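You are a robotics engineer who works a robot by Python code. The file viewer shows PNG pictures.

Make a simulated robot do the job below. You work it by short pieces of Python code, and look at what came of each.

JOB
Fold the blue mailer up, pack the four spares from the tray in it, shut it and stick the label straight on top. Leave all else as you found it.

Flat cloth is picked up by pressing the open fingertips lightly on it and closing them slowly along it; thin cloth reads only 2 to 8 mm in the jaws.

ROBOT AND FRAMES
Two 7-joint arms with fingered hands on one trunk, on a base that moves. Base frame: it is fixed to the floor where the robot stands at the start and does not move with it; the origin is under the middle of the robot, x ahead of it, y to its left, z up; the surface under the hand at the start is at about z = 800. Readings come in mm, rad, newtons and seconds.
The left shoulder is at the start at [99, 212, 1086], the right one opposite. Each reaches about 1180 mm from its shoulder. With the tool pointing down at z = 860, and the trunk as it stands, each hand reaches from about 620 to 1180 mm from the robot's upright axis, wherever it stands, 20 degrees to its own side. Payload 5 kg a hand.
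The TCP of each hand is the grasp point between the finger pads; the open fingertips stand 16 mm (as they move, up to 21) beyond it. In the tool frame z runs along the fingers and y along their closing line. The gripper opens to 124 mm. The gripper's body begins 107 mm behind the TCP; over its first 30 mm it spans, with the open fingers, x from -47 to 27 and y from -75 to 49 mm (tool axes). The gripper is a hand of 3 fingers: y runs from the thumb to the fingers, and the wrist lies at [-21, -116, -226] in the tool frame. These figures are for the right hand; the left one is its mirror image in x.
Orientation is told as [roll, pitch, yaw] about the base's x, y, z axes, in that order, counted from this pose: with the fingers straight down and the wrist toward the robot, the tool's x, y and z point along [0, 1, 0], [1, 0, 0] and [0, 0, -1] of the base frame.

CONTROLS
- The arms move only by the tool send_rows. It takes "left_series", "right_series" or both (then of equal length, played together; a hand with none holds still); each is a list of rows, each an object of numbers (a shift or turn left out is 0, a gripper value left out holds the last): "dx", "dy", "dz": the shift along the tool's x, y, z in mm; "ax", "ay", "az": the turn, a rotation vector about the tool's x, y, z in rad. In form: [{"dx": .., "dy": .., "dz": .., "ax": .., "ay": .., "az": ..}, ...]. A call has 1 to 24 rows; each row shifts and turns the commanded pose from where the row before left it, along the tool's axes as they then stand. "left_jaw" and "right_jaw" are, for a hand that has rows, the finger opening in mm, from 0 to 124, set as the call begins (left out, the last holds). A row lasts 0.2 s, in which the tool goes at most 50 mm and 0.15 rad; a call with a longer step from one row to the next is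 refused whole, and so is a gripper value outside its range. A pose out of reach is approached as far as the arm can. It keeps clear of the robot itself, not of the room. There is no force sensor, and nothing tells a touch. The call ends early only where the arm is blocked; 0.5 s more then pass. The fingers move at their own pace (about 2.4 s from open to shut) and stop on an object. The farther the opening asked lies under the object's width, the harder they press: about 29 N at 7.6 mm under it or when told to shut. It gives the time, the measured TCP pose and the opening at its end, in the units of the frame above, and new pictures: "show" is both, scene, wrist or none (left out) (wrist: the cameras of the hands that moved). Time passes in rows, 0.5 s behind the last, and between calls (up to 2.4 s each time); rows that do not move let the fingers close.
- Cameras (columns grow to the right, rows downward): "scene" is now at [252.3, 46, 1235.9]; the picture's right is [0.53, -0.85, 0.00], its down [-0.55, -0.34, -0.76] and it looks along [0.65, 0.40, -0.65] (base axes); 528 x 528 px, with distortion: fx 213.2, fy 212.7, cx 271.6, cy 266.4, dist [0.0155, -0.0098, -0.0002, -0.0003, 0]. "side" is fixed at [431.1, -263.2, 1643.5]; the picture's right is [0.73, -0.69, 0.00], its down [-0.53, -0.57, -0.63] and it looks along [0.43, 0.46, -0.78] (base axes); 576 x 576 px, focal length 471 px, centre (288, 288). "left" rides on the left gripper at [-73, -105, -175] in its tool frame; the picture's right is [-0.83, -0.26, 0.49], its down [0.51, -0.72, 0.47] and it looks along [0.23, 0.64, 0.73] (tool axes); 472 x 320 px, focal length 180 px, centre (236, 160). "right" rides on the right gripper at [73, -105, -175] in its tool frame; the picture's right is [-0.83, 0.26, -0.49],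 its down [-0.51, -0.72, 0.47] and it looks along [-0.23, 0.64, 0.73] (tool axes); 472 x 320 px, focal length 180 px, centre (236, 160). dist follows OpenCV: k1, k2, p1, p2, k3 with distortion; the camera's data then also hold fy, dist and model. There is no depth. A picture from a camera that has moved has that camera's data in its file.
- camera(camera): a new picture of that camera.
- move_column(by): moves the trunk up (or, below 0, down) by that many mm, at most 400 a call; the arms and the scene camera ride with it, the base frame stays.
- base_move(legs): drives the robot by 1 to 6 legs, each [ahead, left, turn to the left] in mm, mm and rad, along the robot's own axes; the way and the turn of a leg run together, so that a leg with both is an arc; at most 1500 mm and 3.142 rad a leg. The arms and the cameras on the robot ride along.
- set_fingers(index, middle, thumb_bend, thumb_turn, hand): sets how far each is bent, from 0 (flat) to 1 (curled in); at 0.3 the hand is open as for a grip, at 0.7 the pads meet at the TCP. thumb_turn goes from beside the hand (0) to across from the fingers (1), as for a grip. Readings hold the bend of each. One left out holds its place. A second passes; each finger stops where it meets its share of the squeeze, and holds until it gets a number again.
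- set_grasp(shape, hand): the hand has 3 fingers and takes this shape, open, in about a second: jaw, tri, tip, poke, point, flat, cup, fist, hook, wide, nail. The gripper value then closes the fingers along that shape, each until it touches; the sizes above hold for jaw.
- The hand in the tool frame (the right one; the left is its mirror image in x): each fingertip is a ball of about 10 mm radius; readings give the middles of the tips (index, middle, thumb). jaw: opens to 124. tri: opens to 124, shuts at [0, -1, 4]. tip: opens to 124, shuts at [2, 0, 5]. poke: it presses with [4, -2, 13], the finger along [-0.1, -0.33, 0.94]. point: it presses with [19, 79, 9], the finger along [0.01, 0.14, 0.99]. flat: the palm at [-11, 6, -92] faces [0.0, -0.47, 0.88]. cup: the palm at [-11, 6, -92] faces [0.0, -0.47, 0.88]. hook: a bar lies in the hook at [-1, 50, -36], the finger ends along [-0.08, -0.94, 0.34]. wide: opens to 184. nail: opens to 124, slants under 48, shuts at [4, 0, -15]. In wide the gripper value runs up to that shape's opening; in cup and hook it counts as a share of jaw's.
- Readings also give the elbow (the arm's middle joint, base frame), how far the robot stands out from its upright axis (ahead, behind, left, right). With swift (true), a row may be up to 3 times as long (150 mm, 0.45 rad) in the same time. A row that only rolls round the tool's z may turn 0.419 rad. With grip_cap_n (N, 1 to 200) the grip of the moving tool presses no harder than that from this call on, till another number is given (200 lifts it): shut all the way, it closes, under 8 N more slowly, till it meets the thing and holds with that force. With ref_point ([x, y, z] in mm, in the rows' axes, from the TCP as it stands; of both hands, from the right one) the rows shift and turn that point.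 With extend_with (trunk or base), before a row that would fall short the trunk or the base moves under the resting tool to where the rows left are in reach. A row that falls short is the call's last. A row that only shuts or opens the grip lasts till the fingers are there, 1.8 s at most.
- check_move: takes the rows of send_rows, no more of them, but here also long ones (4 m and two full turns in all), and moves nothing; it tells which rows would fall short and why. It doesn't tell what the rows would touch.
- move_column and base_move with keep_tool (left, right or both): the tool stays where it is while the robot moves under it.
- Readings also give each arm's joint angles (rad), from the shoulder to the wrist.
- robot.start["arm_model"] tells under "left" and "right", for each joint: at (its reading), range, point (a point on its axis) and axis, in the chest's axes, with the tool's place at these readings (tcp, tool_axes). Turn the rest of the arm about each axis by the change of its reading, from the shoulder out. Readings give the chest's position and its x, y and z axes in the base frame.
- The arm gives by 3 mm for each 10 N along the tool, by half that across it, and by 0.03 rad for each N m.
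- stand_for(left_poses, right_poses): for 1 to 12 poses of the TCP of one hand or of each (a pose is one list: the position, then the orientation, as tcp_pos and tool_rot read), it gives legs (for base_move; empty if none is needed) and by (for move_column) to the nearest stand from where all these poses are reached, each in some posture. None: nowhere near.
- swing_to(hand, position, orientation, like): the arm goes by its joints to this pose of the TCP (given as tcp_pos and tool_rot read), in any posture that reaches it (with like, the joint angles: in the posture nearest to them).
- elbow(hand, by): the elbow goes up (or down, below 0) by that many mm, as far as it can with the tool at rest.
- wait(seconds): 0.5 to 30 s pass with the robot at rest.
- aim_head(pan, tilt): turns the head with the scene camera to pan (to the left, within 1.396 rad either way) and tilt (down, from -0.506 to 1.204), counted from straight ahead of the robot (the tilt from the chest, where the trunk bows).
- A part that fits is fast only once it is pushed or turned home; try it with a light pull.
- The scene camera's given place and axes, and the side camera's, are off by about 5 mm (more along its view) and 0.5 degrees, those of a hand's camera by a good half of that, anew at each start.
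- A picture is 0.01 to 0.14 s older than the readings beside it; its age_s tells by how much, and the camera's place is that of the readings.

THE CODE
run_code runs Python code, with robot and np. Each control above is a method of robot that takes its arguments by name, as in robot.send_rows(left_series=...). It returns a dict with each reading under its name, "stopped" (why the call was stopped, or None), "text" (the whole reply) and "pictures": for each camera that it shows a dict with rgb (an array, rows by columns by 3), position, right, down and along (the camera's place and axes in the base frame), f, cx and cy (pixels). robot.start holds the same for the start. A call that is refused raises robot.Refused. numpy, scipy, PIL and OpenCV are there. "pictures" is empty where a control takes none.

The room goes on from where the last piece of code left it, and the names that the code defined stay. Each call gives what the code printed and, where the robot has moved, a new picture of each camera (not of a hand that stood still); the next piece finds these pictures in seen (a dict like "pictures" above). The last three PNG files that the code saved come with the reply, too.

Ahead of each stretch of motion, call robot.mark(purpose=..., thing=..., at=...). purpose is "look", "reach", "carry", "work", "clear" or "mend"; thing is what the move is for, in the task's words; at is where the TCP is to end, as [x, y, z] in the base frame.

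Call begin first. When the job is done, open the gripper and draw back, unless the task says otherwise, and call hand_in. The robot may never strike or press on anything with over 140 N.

Request:
begin()

```text
The code runs in /workdir/runs/start0.
t: 0.0
left_tcp_pos: [600.0, 592.9, 990.8]
left_tool_rot: [0.0, -0.001, 0.002]
left_finger_gap: 123.5
left_shape: jaw
left_bend: [0.3, 0.3, 0.3, 0.97]
left_fingertips: [[-9.0, 71.1, 3.8], [15.7, 70.9, 4.3], [0.1, -71.8, 2.2]]
left_joint angles: [0.737, 1.201, 0.52, 1.962, 1.26, -1.644, 0.192]
left_elbow: [146.3, 664.4, 936.8]
right_tcp_pos: [731.7, 104.7, 930.6]
right_tool_rot: [0.001, 0.001, -0.001]
right_finger_gap: 123.6
right_shape: jaw
right_bend: [0.3, 0.3, 0.3, 0.97]
right_fingertips: [[8.8, 71.0, 4.5], [-16.4, 72.3, 5.3], [0.7, -72.3, 2.3]]
right_joint angles: [2.108, 0.351, -1.311, 1.887, -2.241, 1.735, -1.758]
right_elbow: [558.4, -344.7, 1053.5]
trunk travel left (down, up): [-275.0, 288.0]
robot x, y, heading: [-2.0, -2.4, 0.002]
stands out: [827.0, 297.0, 745.0, 420.0]
chest position: [84.3, 0.8, 1098.3]
chest axes: [[0.8074, 0.0, -0.59], [0.0, 1.0, 0.0], [0.59, 0.0, 0.8074]]
head pan, tilt: [0.553, 0.703]
at 0 s; pictures: scene, right, left, side
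```

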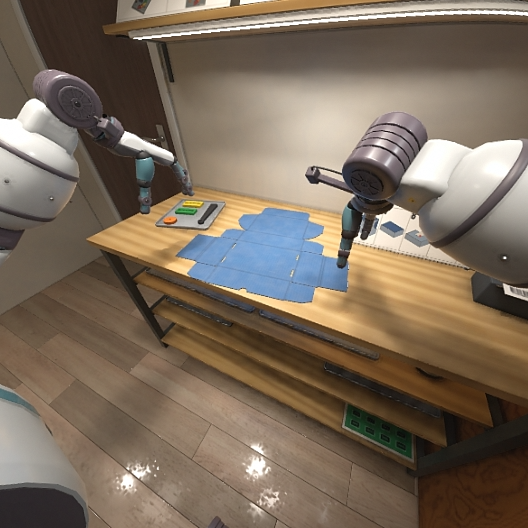

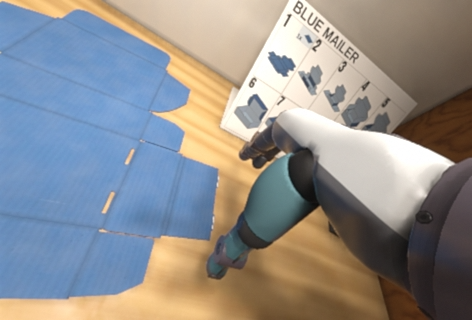

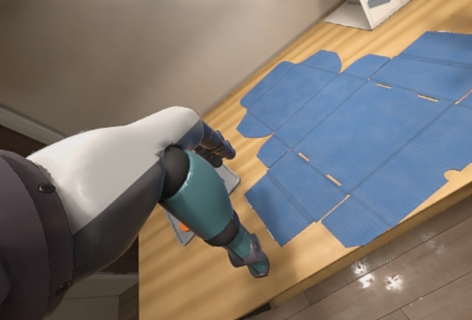

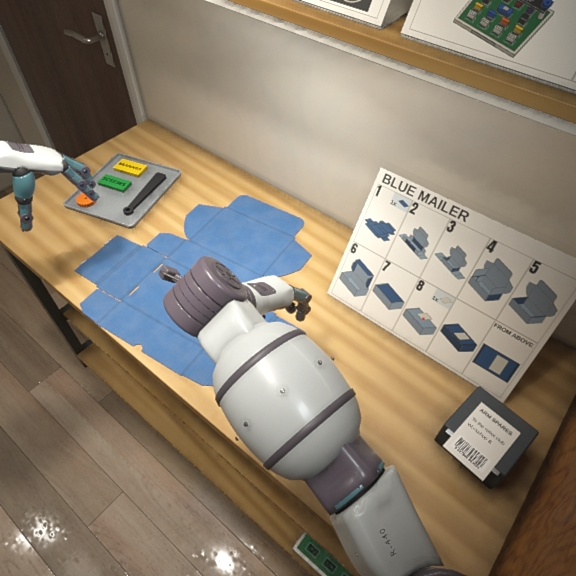

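```python
from PIL import Image
import cv2, json
S=robot.start
print(S.keys())
for k,p in S['pictures'].items():
    print(k,{a:(b if a!='rgb' else b.shape) for a,b in p.items()})
print(S['arm_model'])
def crop(p,box,scale,name):
    im=Image.fromarray(p['rgb']).crop(box)
    im=im.resize((int(im.width*scale),int(im.height*scale)),Image.LANCZOS); im.save(name)
P=S['pictures']
crop(P['side'],(320,155,576,410),4.5,'a.png')
crop(P['side'],(50,130,330,400),4,'b.png')
crop(P['scene'],(140,180,370,320),5,'c.png')
```

```text
dict_keys(['stopped', 'text', 't', 'left_tcp_pos', 'left_tool_rot', 'left_finger_gap', 'left_shape', 'left_bend', 'left_fingertips', 'left_joint angles', 'left_elbow', 'right_tcp_pos', 'right_tool_rot', 'right_finger_gap', 'right_shape', 'right_bend', 'right_fingertips', 'right_joint angles', 'right_elbow', 'trunk travel left (down, up)', 'robot x, y, heading', 'stands out', 'chest position', 'chest axes', 'head pan, tilt', 'pictures', 'arm_model'])
scene {'position': array([ 252.3,   46. , 1235.9]), 'right': array([ 0.5261, -0.8505,  0.    ]), 'down': array([-0.5502, -0.3403, -0.7626]), 'along': array([ 0.6485,  0.4012, -0.6469]), 'f': 213.2, 'cx': 271.6, 'cy': 266.4, 'fy': 212.7, 'dist': array([ 0.0155, -0.0098, -0.0002, -0.0003,  0.    ]), 'model': 'radial', 'age_s': 0.046, 'rgb': (528, 528, 3)}
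right {'position': array([ 626.4,  178.1, 1107.9]), 'right': array([ 0.2618, -0.8299,  0.4927]), 'down': array([-0.7214, -0.5075, -0.4714]), 'along': array([ 0.6412, -0.2319, -0.7314]), 'f': 180.4, 'cx': 236.0, 'cy': 160.0, 'age_s': 0.023, 'rgb': (320, 472, 3)}
left {'position': array([ 494.5,  519.3, 1164.1]), 'right': array([-0.2619, -0.8298, -0.4928]), 'down': array([-0.7219,  0.5073, -0.4705]), 'along': array([ 0.6404,  0.2326, -0.732 ]), 'f': 180.4, 'cx': 236.0, 'cy': 160.0, 'age_s': 0.03, 'rgb': (320, 472, 3)}
side {'position': array([ 431.1, -263.2, 1643.5]), 'right': array([ 0.7285, -0.685 ,  0.    ]), 'down': array([-0.5332, -0.5671, -0.6278]), 'along': array([ 0.4301,  0.4574, -0.7784]), 'f': 471.4, 'cx': 288.0, 'cy': 288.0, 'age_s': 0.057, 'rgb': (576, 576, 3)}
{'left': {'at': [0.73653, 1.20079, 0.52028, 1.96227, 1.25978, -1.6441, 0.19146], 'range': [[-1.15192, 2.96706], [-0.40143, 2.56563], [-2.56563, 2.56563], [0.03491, 2.51327], [-2.86234, 2.86234], [-2.00713, 2.00713], [-3.00197, 3.00197]], 'point': [[20.0, 127.9, 0.0], [20.0, 211.7, 0.0], [54.9, 345.5, -38.4], [148.1, 664.2, -94.9], [190.9, 670.8, 44.3], [255.1, 613.9, 332.1], [307.7, 613.9, 316.2]], 'axis': [[0.0, -1.0, 0.0], [0.7408, 0.0, 0.6718], [-0.2429, -0.9323, 0.2679], [0.9117, -0.3138, -0.2654], [-0.2137, 0.1897, -0.9583], [-0.0552, -0.9817, -0.182], [-0.9571, 0.0001, 0.2898]], 'slides': [False, False, False, False, False, False, False], 'tcp': [481.6, 592.5, 218.3], 'tool_axes': [[0.0001, 1.0, -0.0001], [0.8075, 0.0, 0.5899], [0.5899, -0.0001, -0.8075]]}, 'right': {'at': [2.10749, 0.35029, -1.31127, 1.88618, -2.24188, 1.73538, -1.75667], 'range': [[-1.15192, 2.96706], [-0.40143, 2.56563], [-2.56563, 2.56563], [0.03491, 2.51327], [-2.86234, 2.86234], [-2.00713, 2.00713], [-3.00197, 3.00197]], 'point':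 [[20.0, -128.0, 0.0], [20.0, -211.7, 0.0], [135.8, -261.0, 68.9], [411.7, -343.3, 243.8], [426.2, -207.9, 295.9], [395.0, 83.2, 362.5], [447.6, 83.2, 346.6]], 'axis': [[0.0, -1.0, 0.0], [0.5113, 0.0, -0.8594], [0.8072, -0.3432, 0.4803], [-0.5699, -0.241, 0.7856], [-0.1041, 0.9695, 0.2219], [-0.284, 0.1849, -0.9408], [0.9573, -0.0001, -0.289]], 'slides': [False, False, False, False, False, False, False], 'tcp': [621.6, 104.6, 248.9], 'tool_axes': [[0.0001, 1.0, 0.0], [0.8069, -0.0001, 0.5906], [0.5906, -0.0001, -0.8069]]}}
at 0 s; pictures: a.png, b.png, c.png
```

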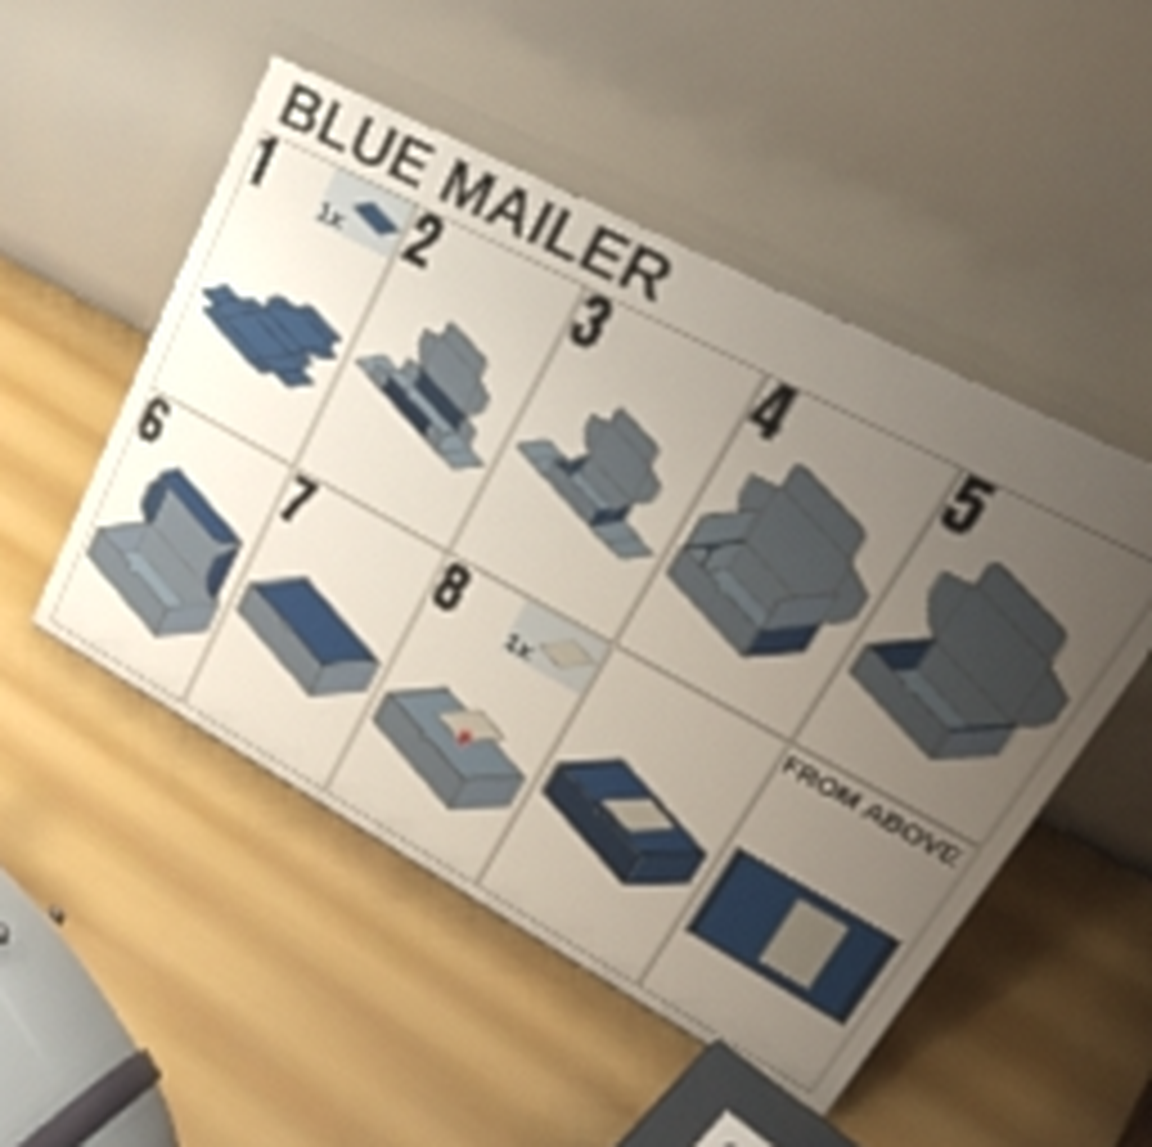

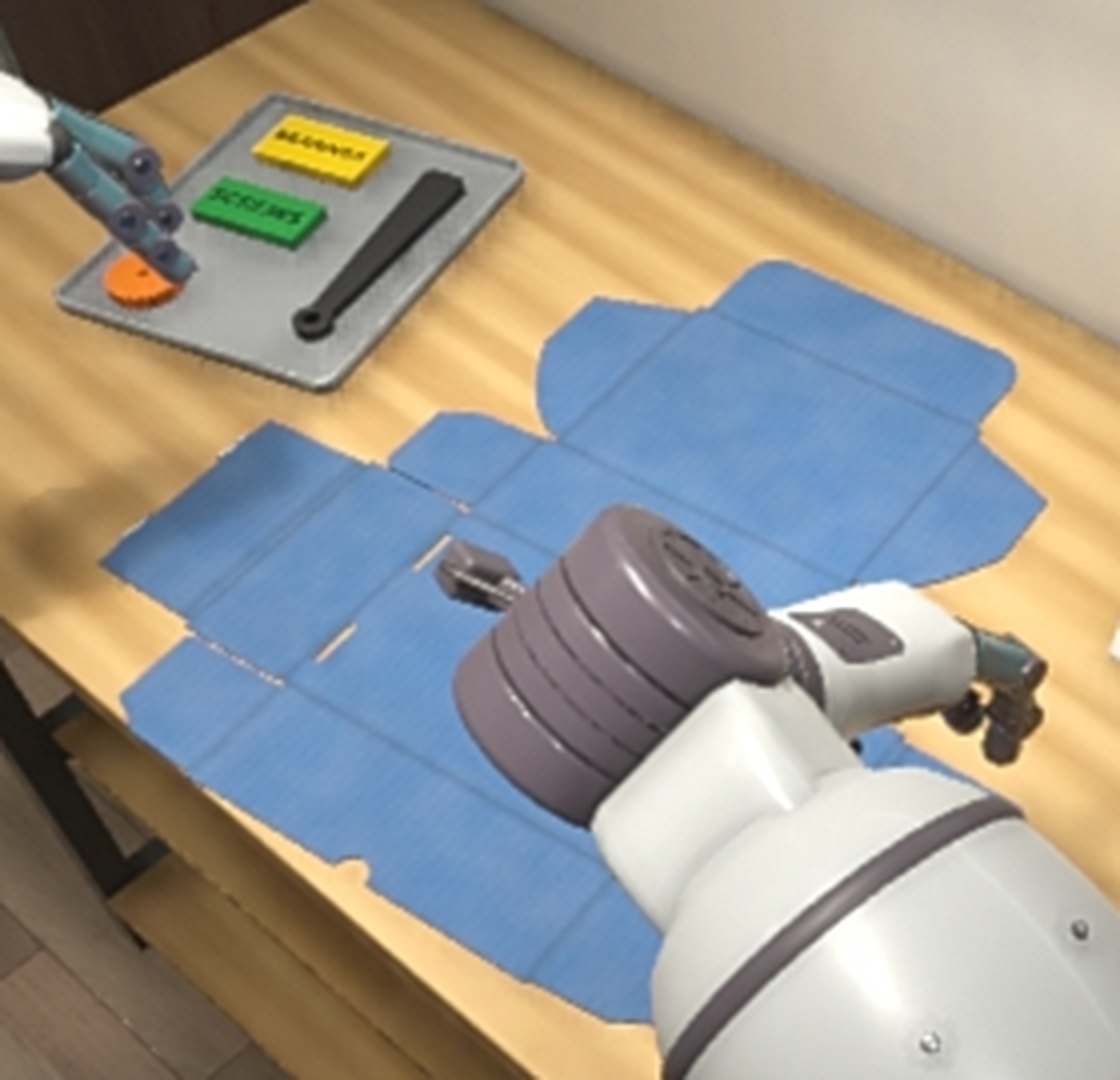

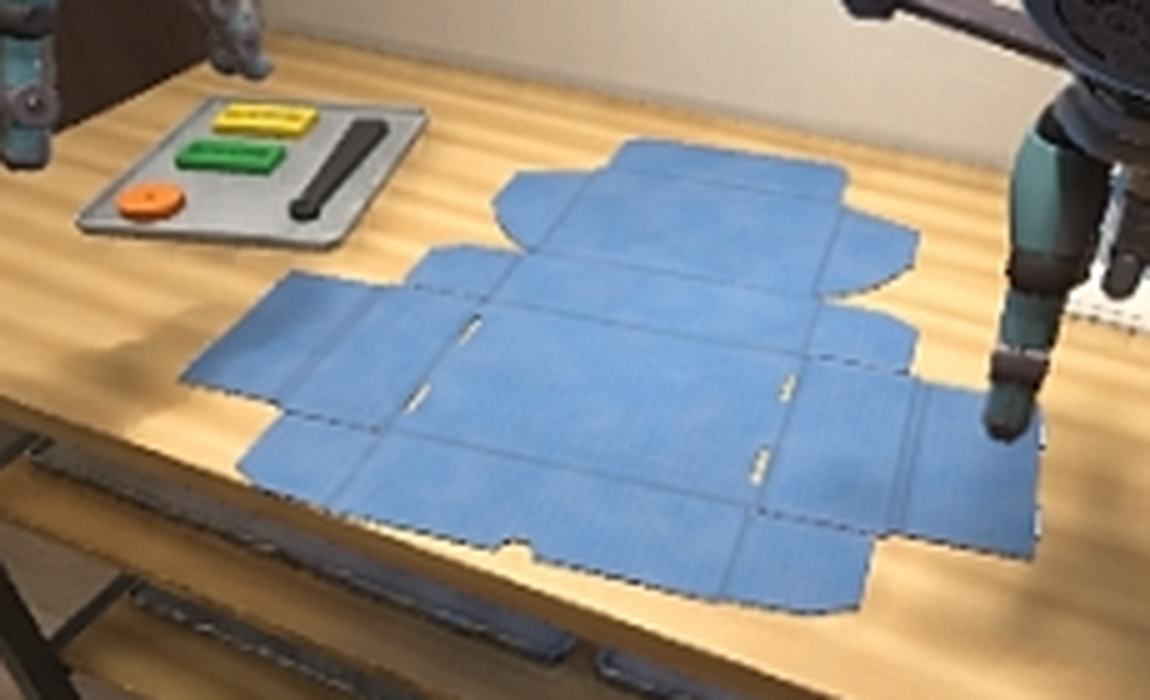

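```python
def proj(p,X):
    X=np.asarray(X,float); d=X-p['position']
    x=d@p['right']; y=d@p['down']; z=d@p['along']
    x=x/z; y=y/z
    if 'dist' in p:
        k1,k2,p1,p2,k3=p['dist']; r2=x*x+y*y
        f=1+k1*r2+k2*r2**2+k3*r2**3
        x,y=x*f+2*p1*x*y+p2*(r2+2*x*x), y*f+p1*(r2+2*y*y)+2*p2*x*y
    return np.stack([p['cx']+p['f']*x,p['cy']+p.get('fy',p['f'])*y],-1)
def ray(p,u,v):
    x=(u-p['cx'])/p['f']; y=(v-p['cy'])/p.get('fy',p['f'])
    if 'dist' in p:
        K=np.eye(3); x,y=cv2.undistortPoints(np.array([[[x,y]]],float),K,np.array(p['dist']))[0,0]
    d=x*p['right']+y*p['down']+p['along']; return d/np.linalg.norm(d)
def onz(p,u,v,z):
    d=ray(p,u,v); return p['position']+d*(z-p['position'][2])/d[2]
def tri(*obs):
    A=np.zeros((3,3));b=np.zeros(3)
    for p,u,v in obs:
        d=ray(p,u,v);M=np.eye(3)-np.outer(d,d);A+=M;b+=M@p['position']
    X=np.linalg.solve(A,b)
    return X,[np.round(proj(p,X)-[u,v],1) for p,u,v in obs]
def top(p,z,xr,yr,s,name=None,grid=50):
    xs=np.arange(xr[1],xr[0],-1/s); ys=np.arange(yr[1],yr[0],-1/s)
    Y,X=np.meshgrid(ys,xs); W=np.stack([X,Y,np.full_like(X,z)],-1)
    uv=(proj(p,W)-0.5).astype(np.float32)
    im=cv2.remap(np.ascontiguousarray(p['rgb']),uv[...,0],uv[...,1],cv2.INTER_CUBIC)
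    if grid:
        for x in range(int(np.ceil(xr[0]/grid))*grid,xr[1]+1,grid):
            r=int((xr[1]-x)*s); cv2.line(im,(0,r),(14,r),(255,0,0),1); cv2.putText(im,str(x),(16,r+4),0,0.4,(255,0,0),1)
            for y in range(int(np.ceil(yr[0]/grid))*grid,yr[1]+1,grid):
                c=int((yr[1]-y)*s); cv2.drawMarker(im,(c,r),(255,0,0),cv2.MARKER_CROSS,5,1)
        for y in range(int(np.ceil(yr[0]/grid))*grid,yr[1]+1,grid):
            c=int((yr[1]-y)*s); cv2.putText(im,str(y),(c-12,12),0,0.4,(255,0,0),1)
    if name: Image.fromarray(im).save(name)
    return im
top(P['side'],800,(480,1080),(-300,900),1.2,'a.png')
top(P['scene'],800,(480,1080),(50,700),2,'b.png')
top(P['right'],800,(480,1080),(50,700),2,'c.png');
```

```text
at 0 s; pictures: a.png, b.png, c.png
```

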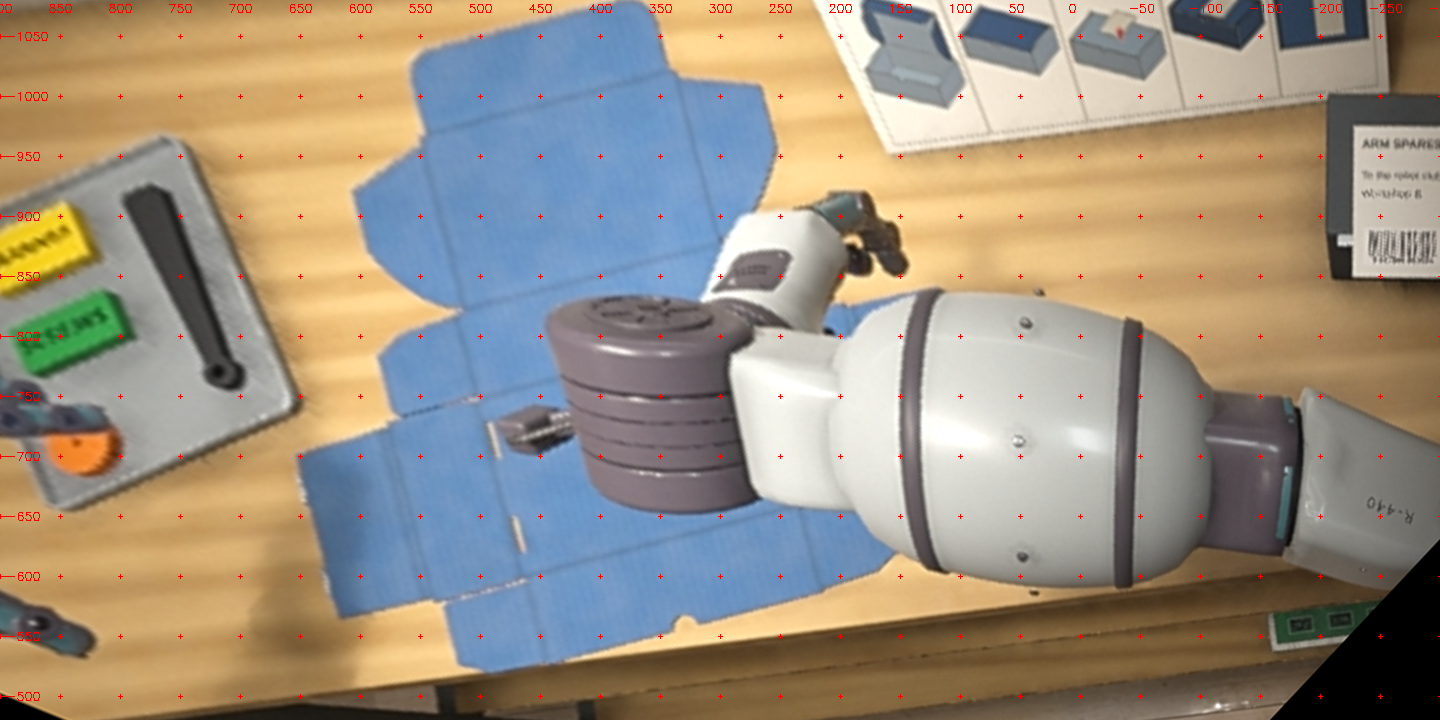

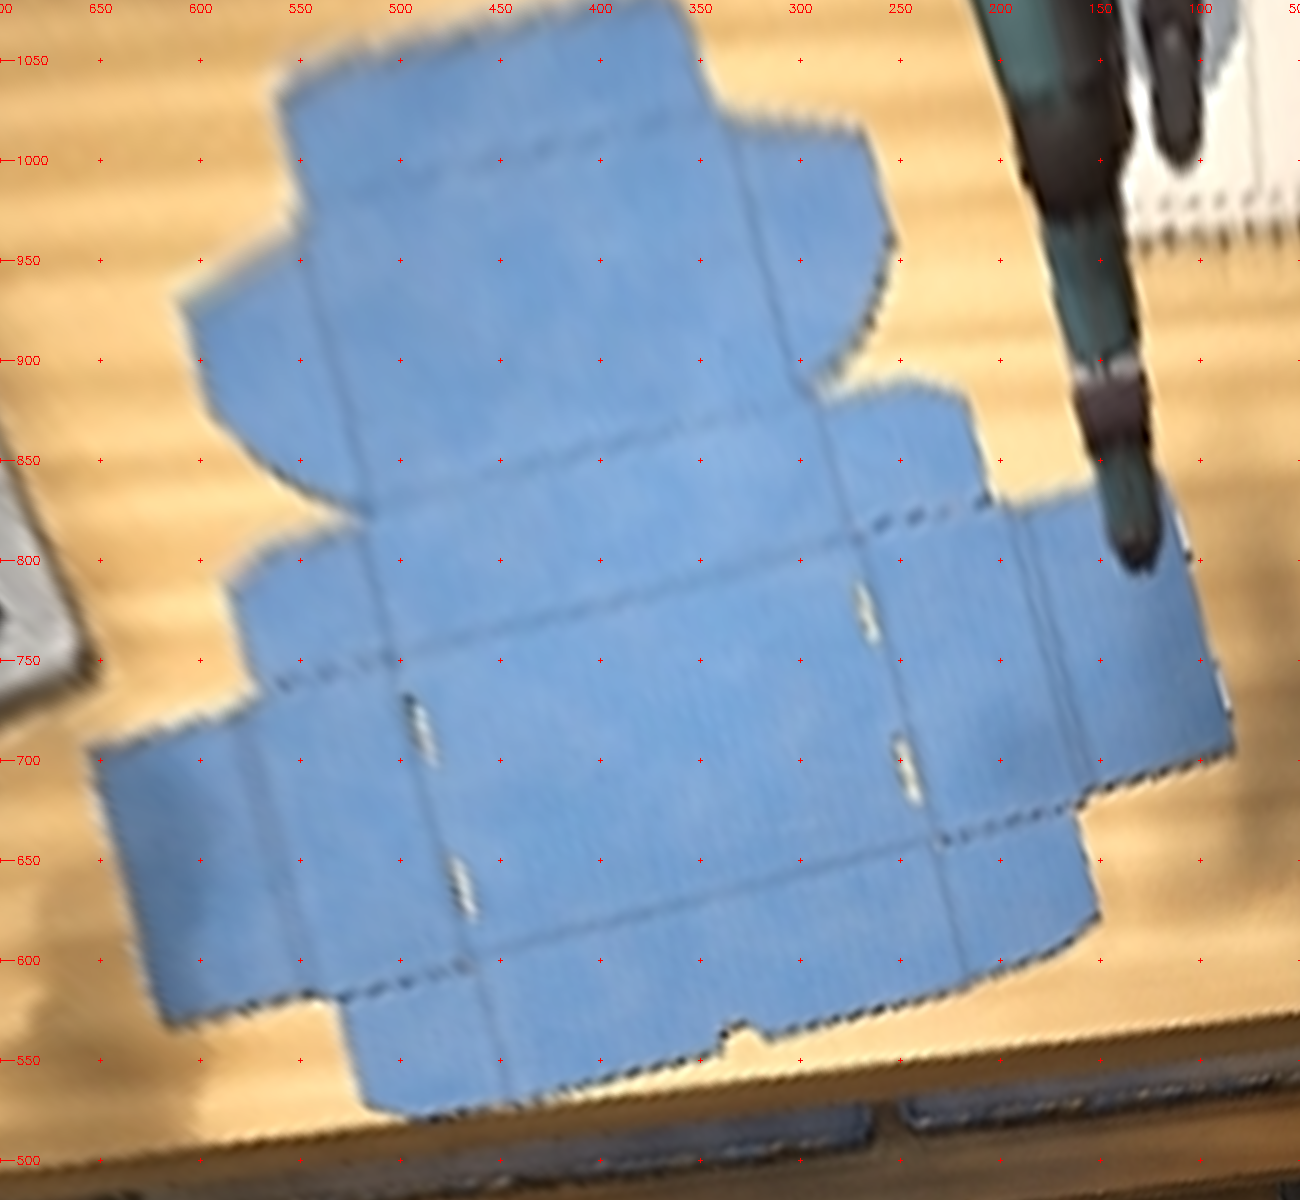

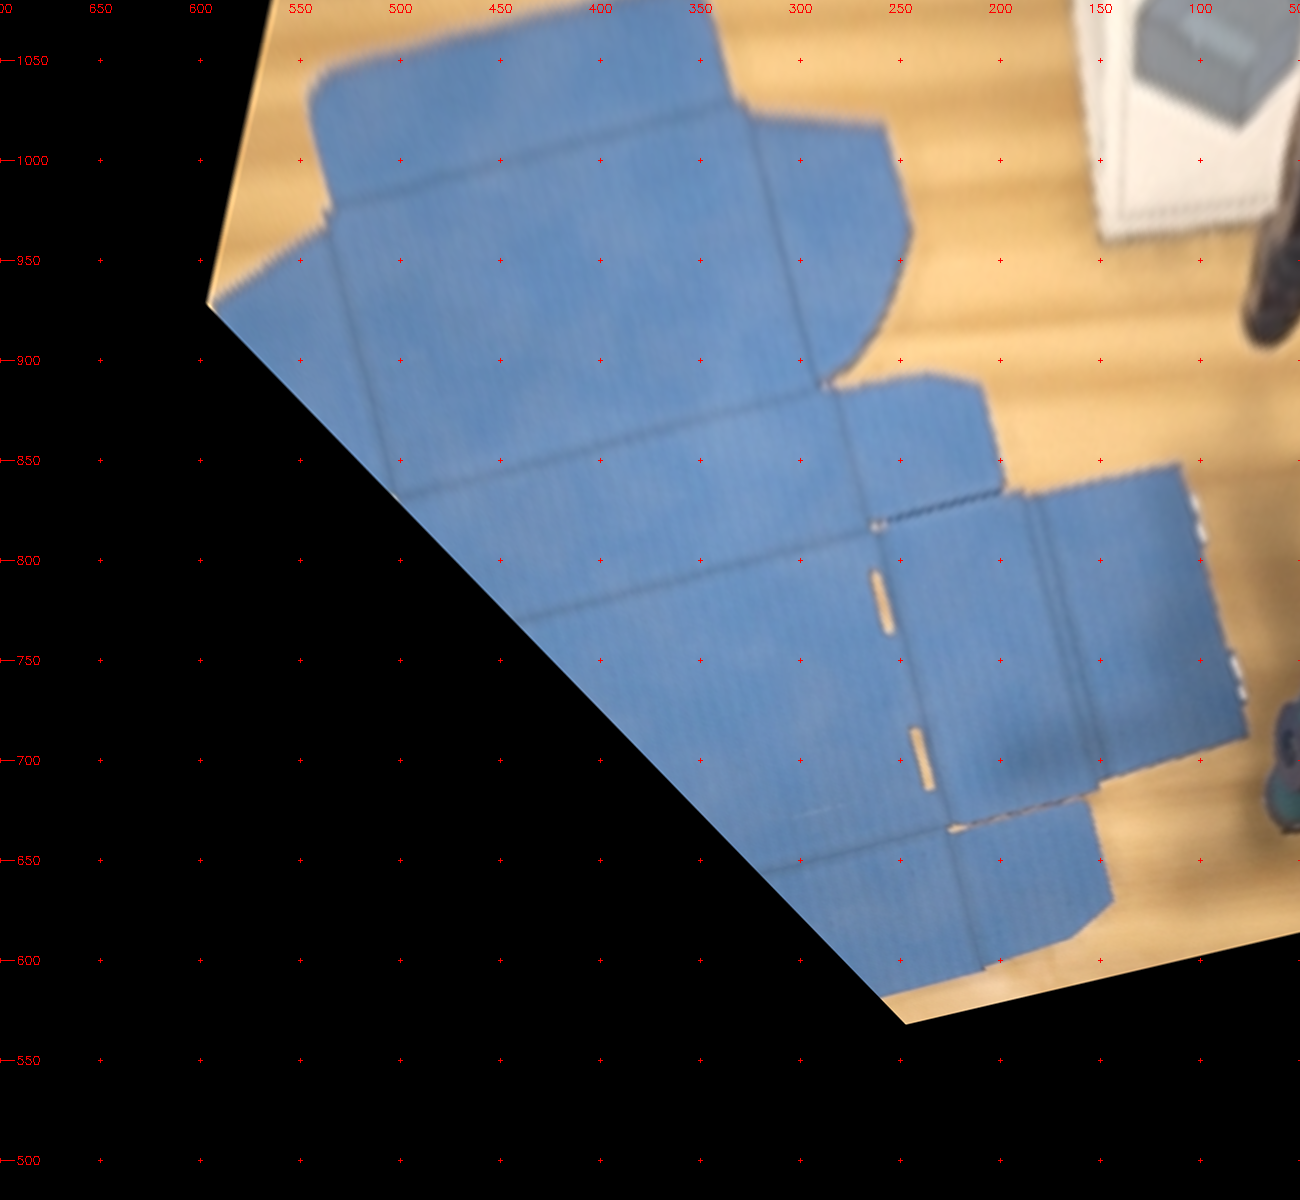

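```python
top(P['left'],800,(480,1080),(50,700),2,'a.png')
crop(P['side'],(420,370,560,510),7,'b.png')
crop(P['right'],(210,0,430,170),6,'c.png')
```

```text
at 0 s; pictures: a.png, b.png, c.png
```

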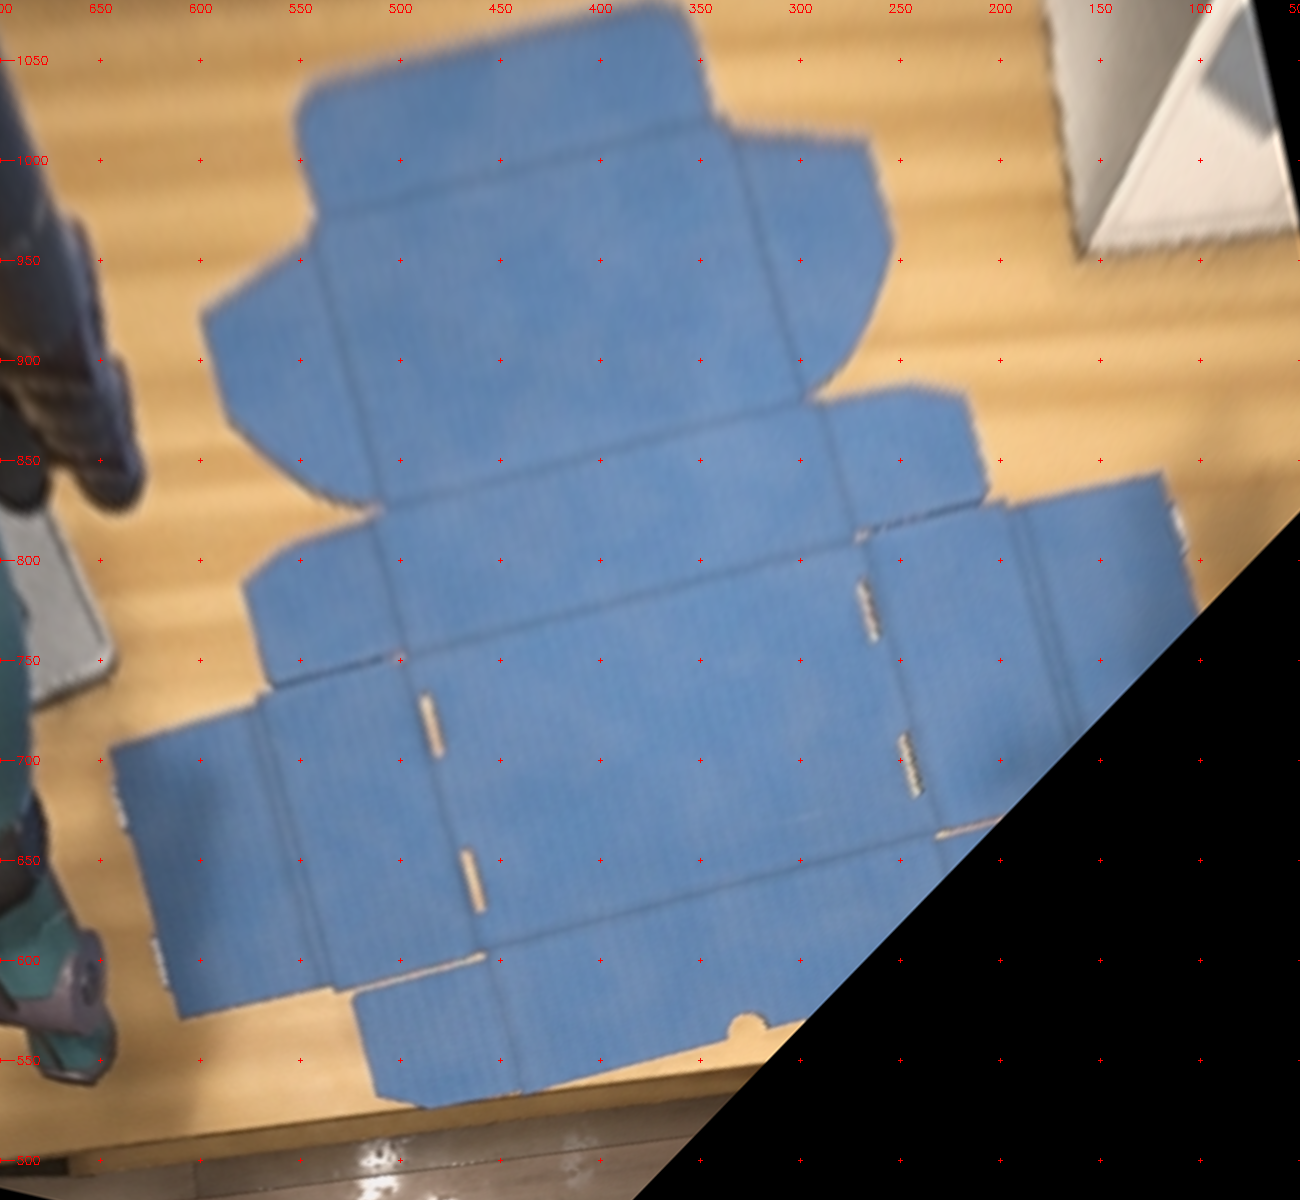

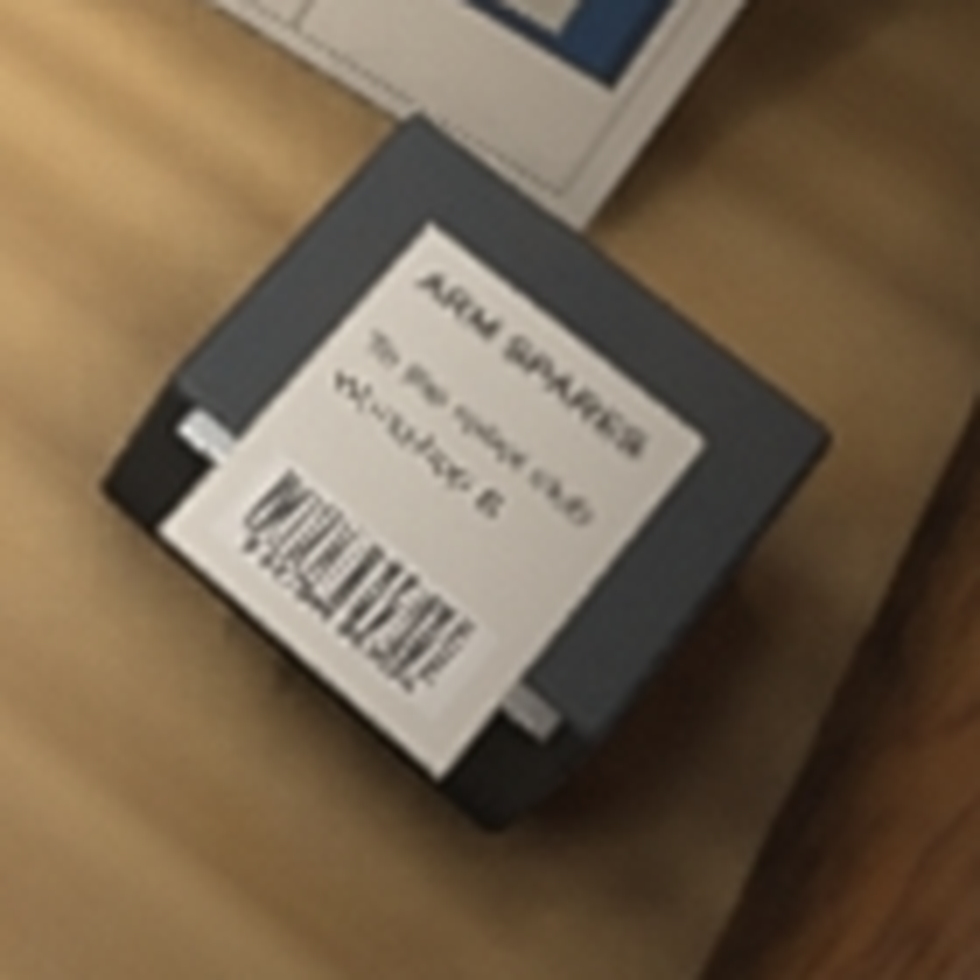

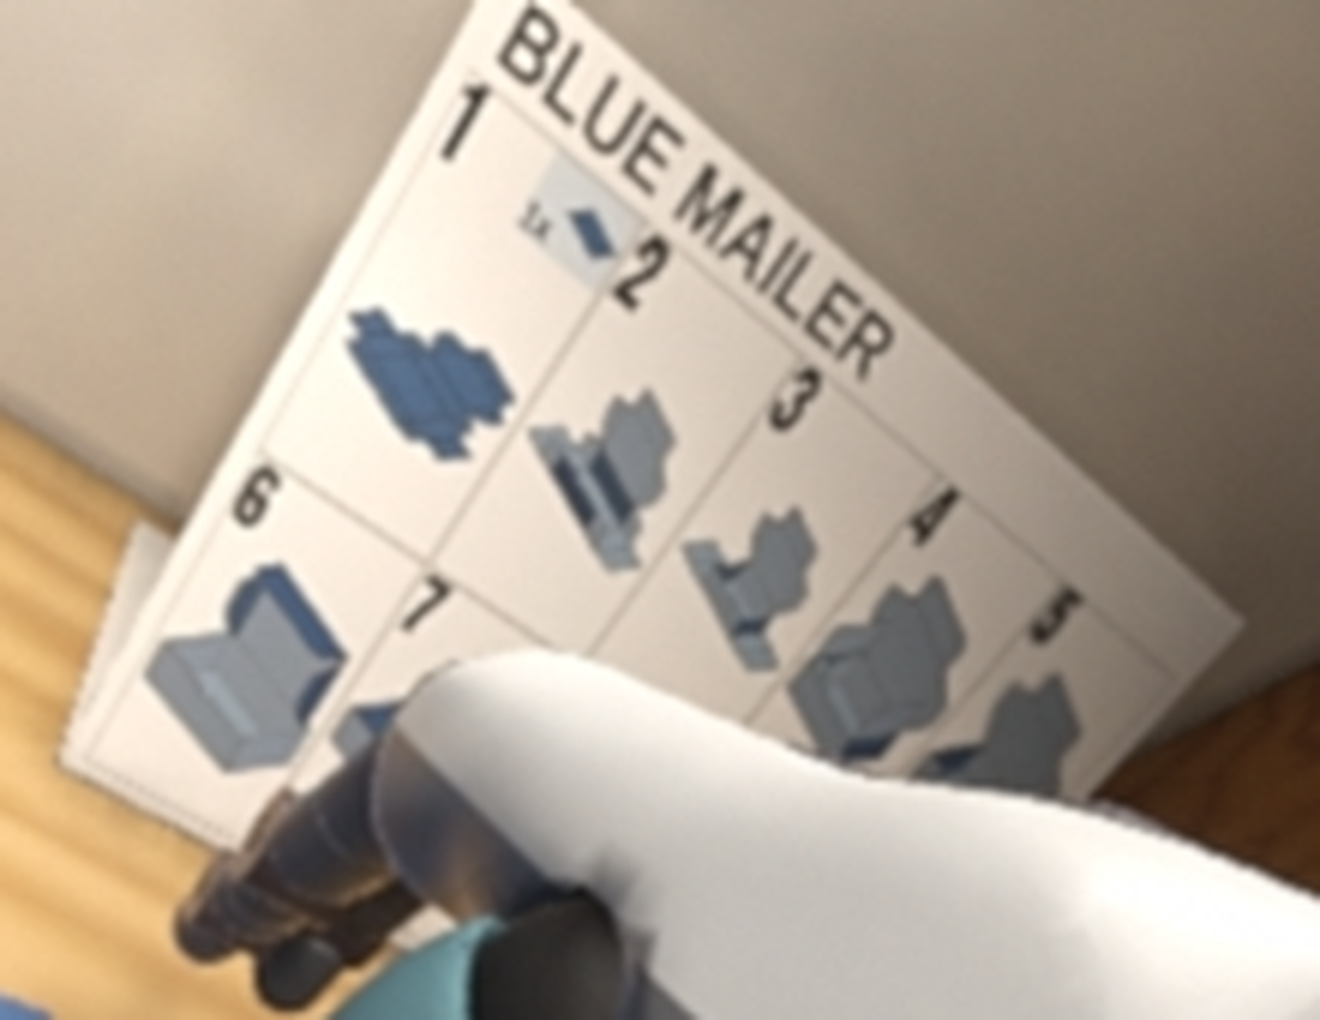

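```python
crop(P['right'],(190,100,340,300),6,'a.png')
crop(P['left'],(130,90,290,290),6,'b.png')
crop(P['scene'],(90,110,230,230),8,'c.png')
print([m for m in dir(robot) if not m.startswith('_')])
```

```text
['Refused', 'start']
at 0 s; pictures: a.png, b.png, c.png
```

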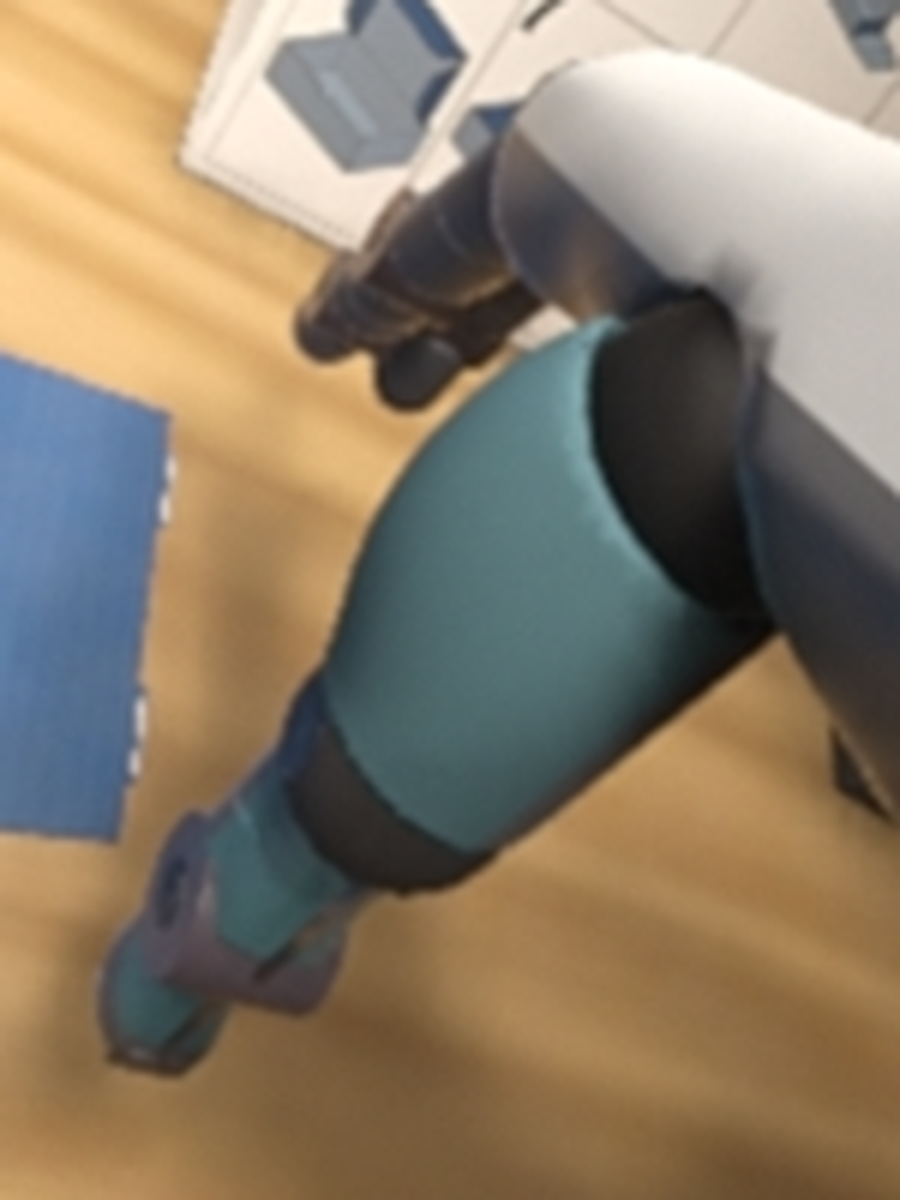

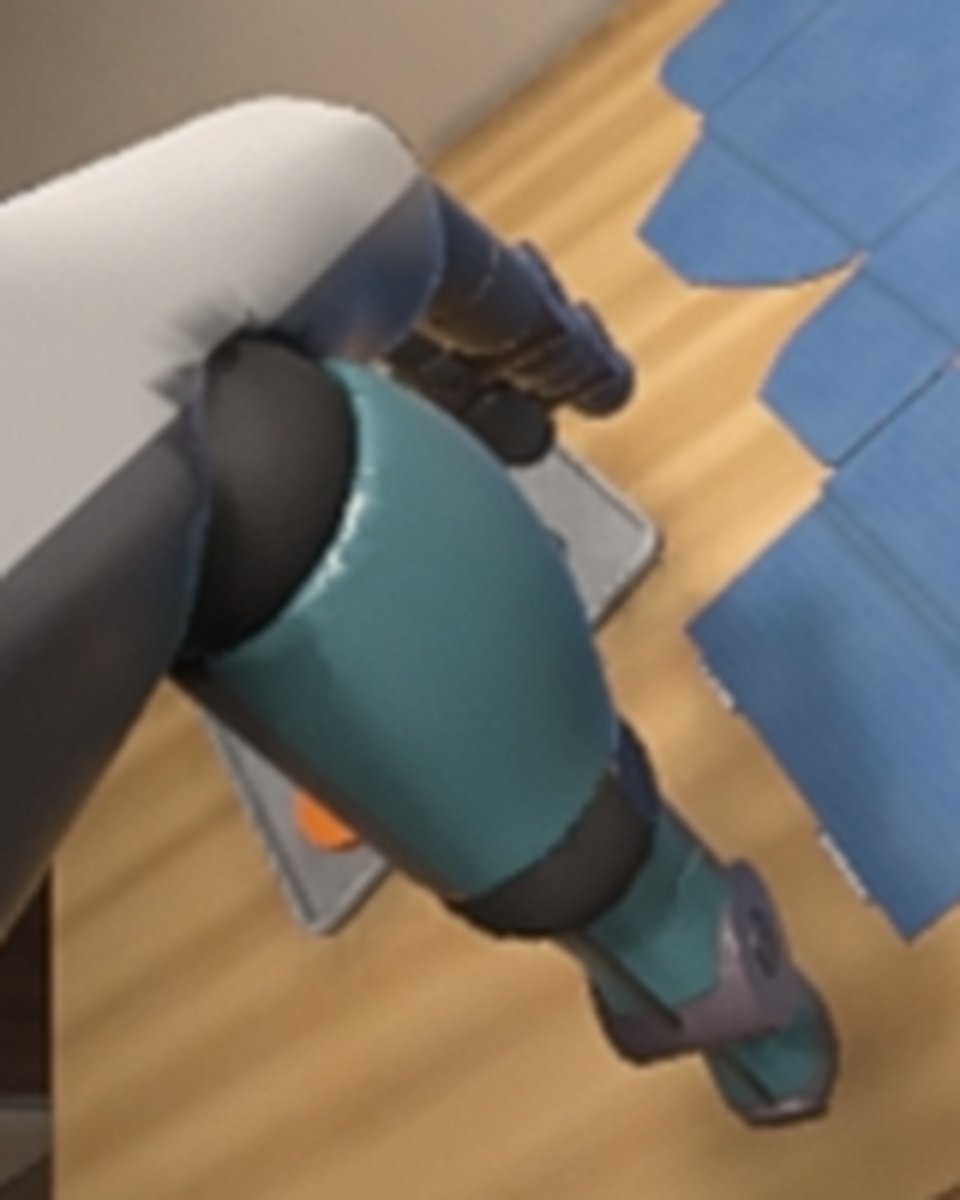

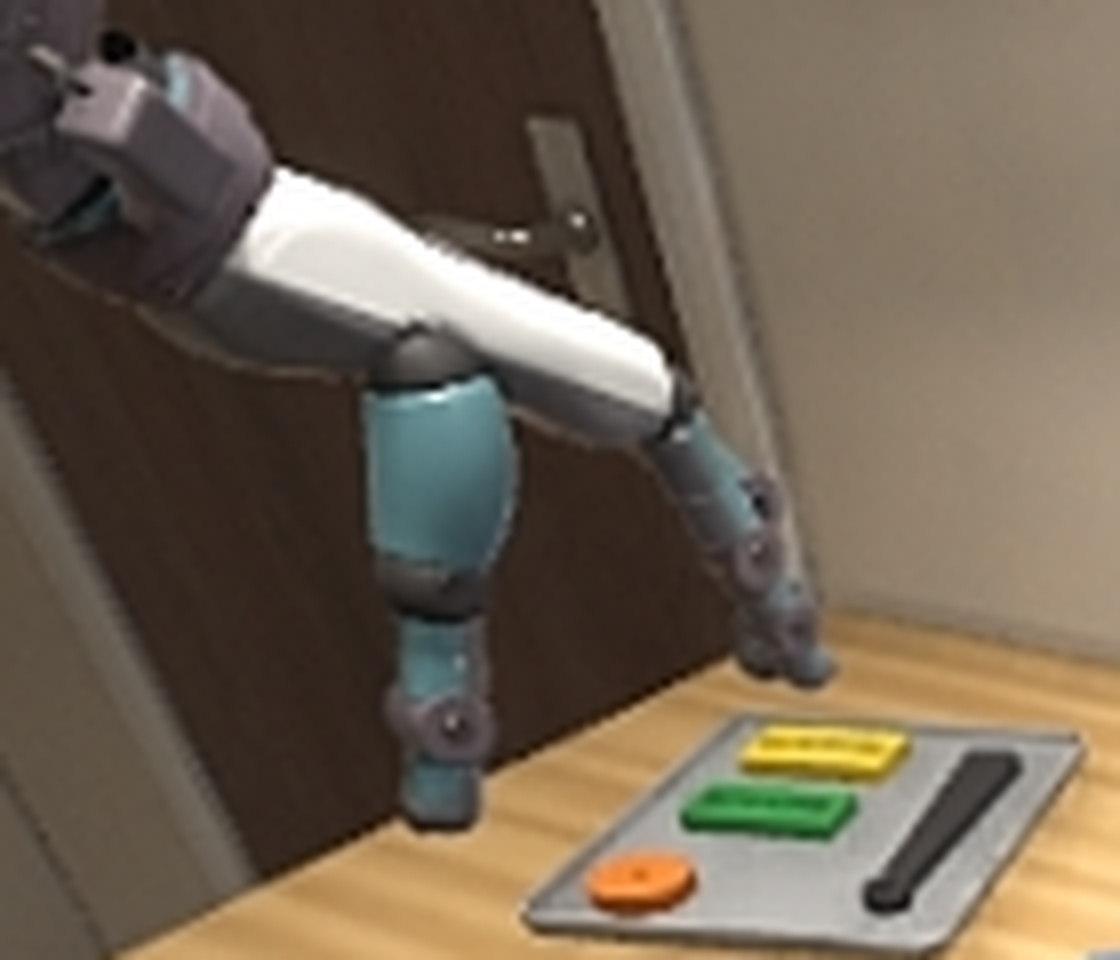

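```python
from scipy.spatial.transform import Rotation as Rot
from scipy.optimize import least_squares
from scipy.ndimage import map_coordinates, gaussian_filter
def Rz(a): return Rot.from_rotvec([0,0,a]).as_matrix()
def Ry(a): return Rot.from_rotvec([0,a,0]).as_matrix()
def Rx(a): return Rot.from_rotvec([a,0,0]).as_matrix()
def topb(p,pose,z,xr,yr,s,name=None,grid=50):
    xs=xr[1]-(np.arange(int((xr[1]-xr[0])*s))+.5)/s; ys=yr[1]-(np.arange(int((yr[1]-yr[0])*s))+.5)/s
    Y,X=np.meshgrid(ys,xs); W=np.stack([X,Y,np.full_like(X,z)],-1)@Rz(pose[2]).T+[pose[0],pose[1],0]
    uv=(proj(p,W)-0.5).astype(np.float32)
    im=cv2.remap(np.ascontiguousarray(p['rgb']),uv[...,0],uv[...,1],cv2.INTER_CUBIC)
    if grid:
        for x in range(int(np.ceil(xr[0]/grid))*grid,xr[1]+1,grid):
            r=int((xr[1]-x)*s); cv2.putText(im,str(x),(2,r+4),0,0.4,(255,0,0),1)
            for y in range(int(np.ceil(yr[0]/grid))*grid,yr[1]+1,grid):
                c=int((yr[1]-y)*s); cv2.drawMarker(im,(c,r),(255,0,0),cv2.MARKER_CROSS,5,1)
        for y in range(int(np.ceil(yr[0]/grid))*grid,yr[1]+1,grid):
            c=int((yr[1]-y)*s); cv2.putText(im,str(y),(c-12,12),0,0.4,(255,0,0),1)
    if name: Image.fromarray(im).save(name)
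    return im
topb(P['left'],(707,362.5,0.245),802,(-170,390),(-300,300),2.5,'a.png')
topb(P['right'],(712,356,0.243),802,(-170,390),(-300,200),2.5,'b.png');
```

```text
at 0 s; pictures: a.png, b.png
```

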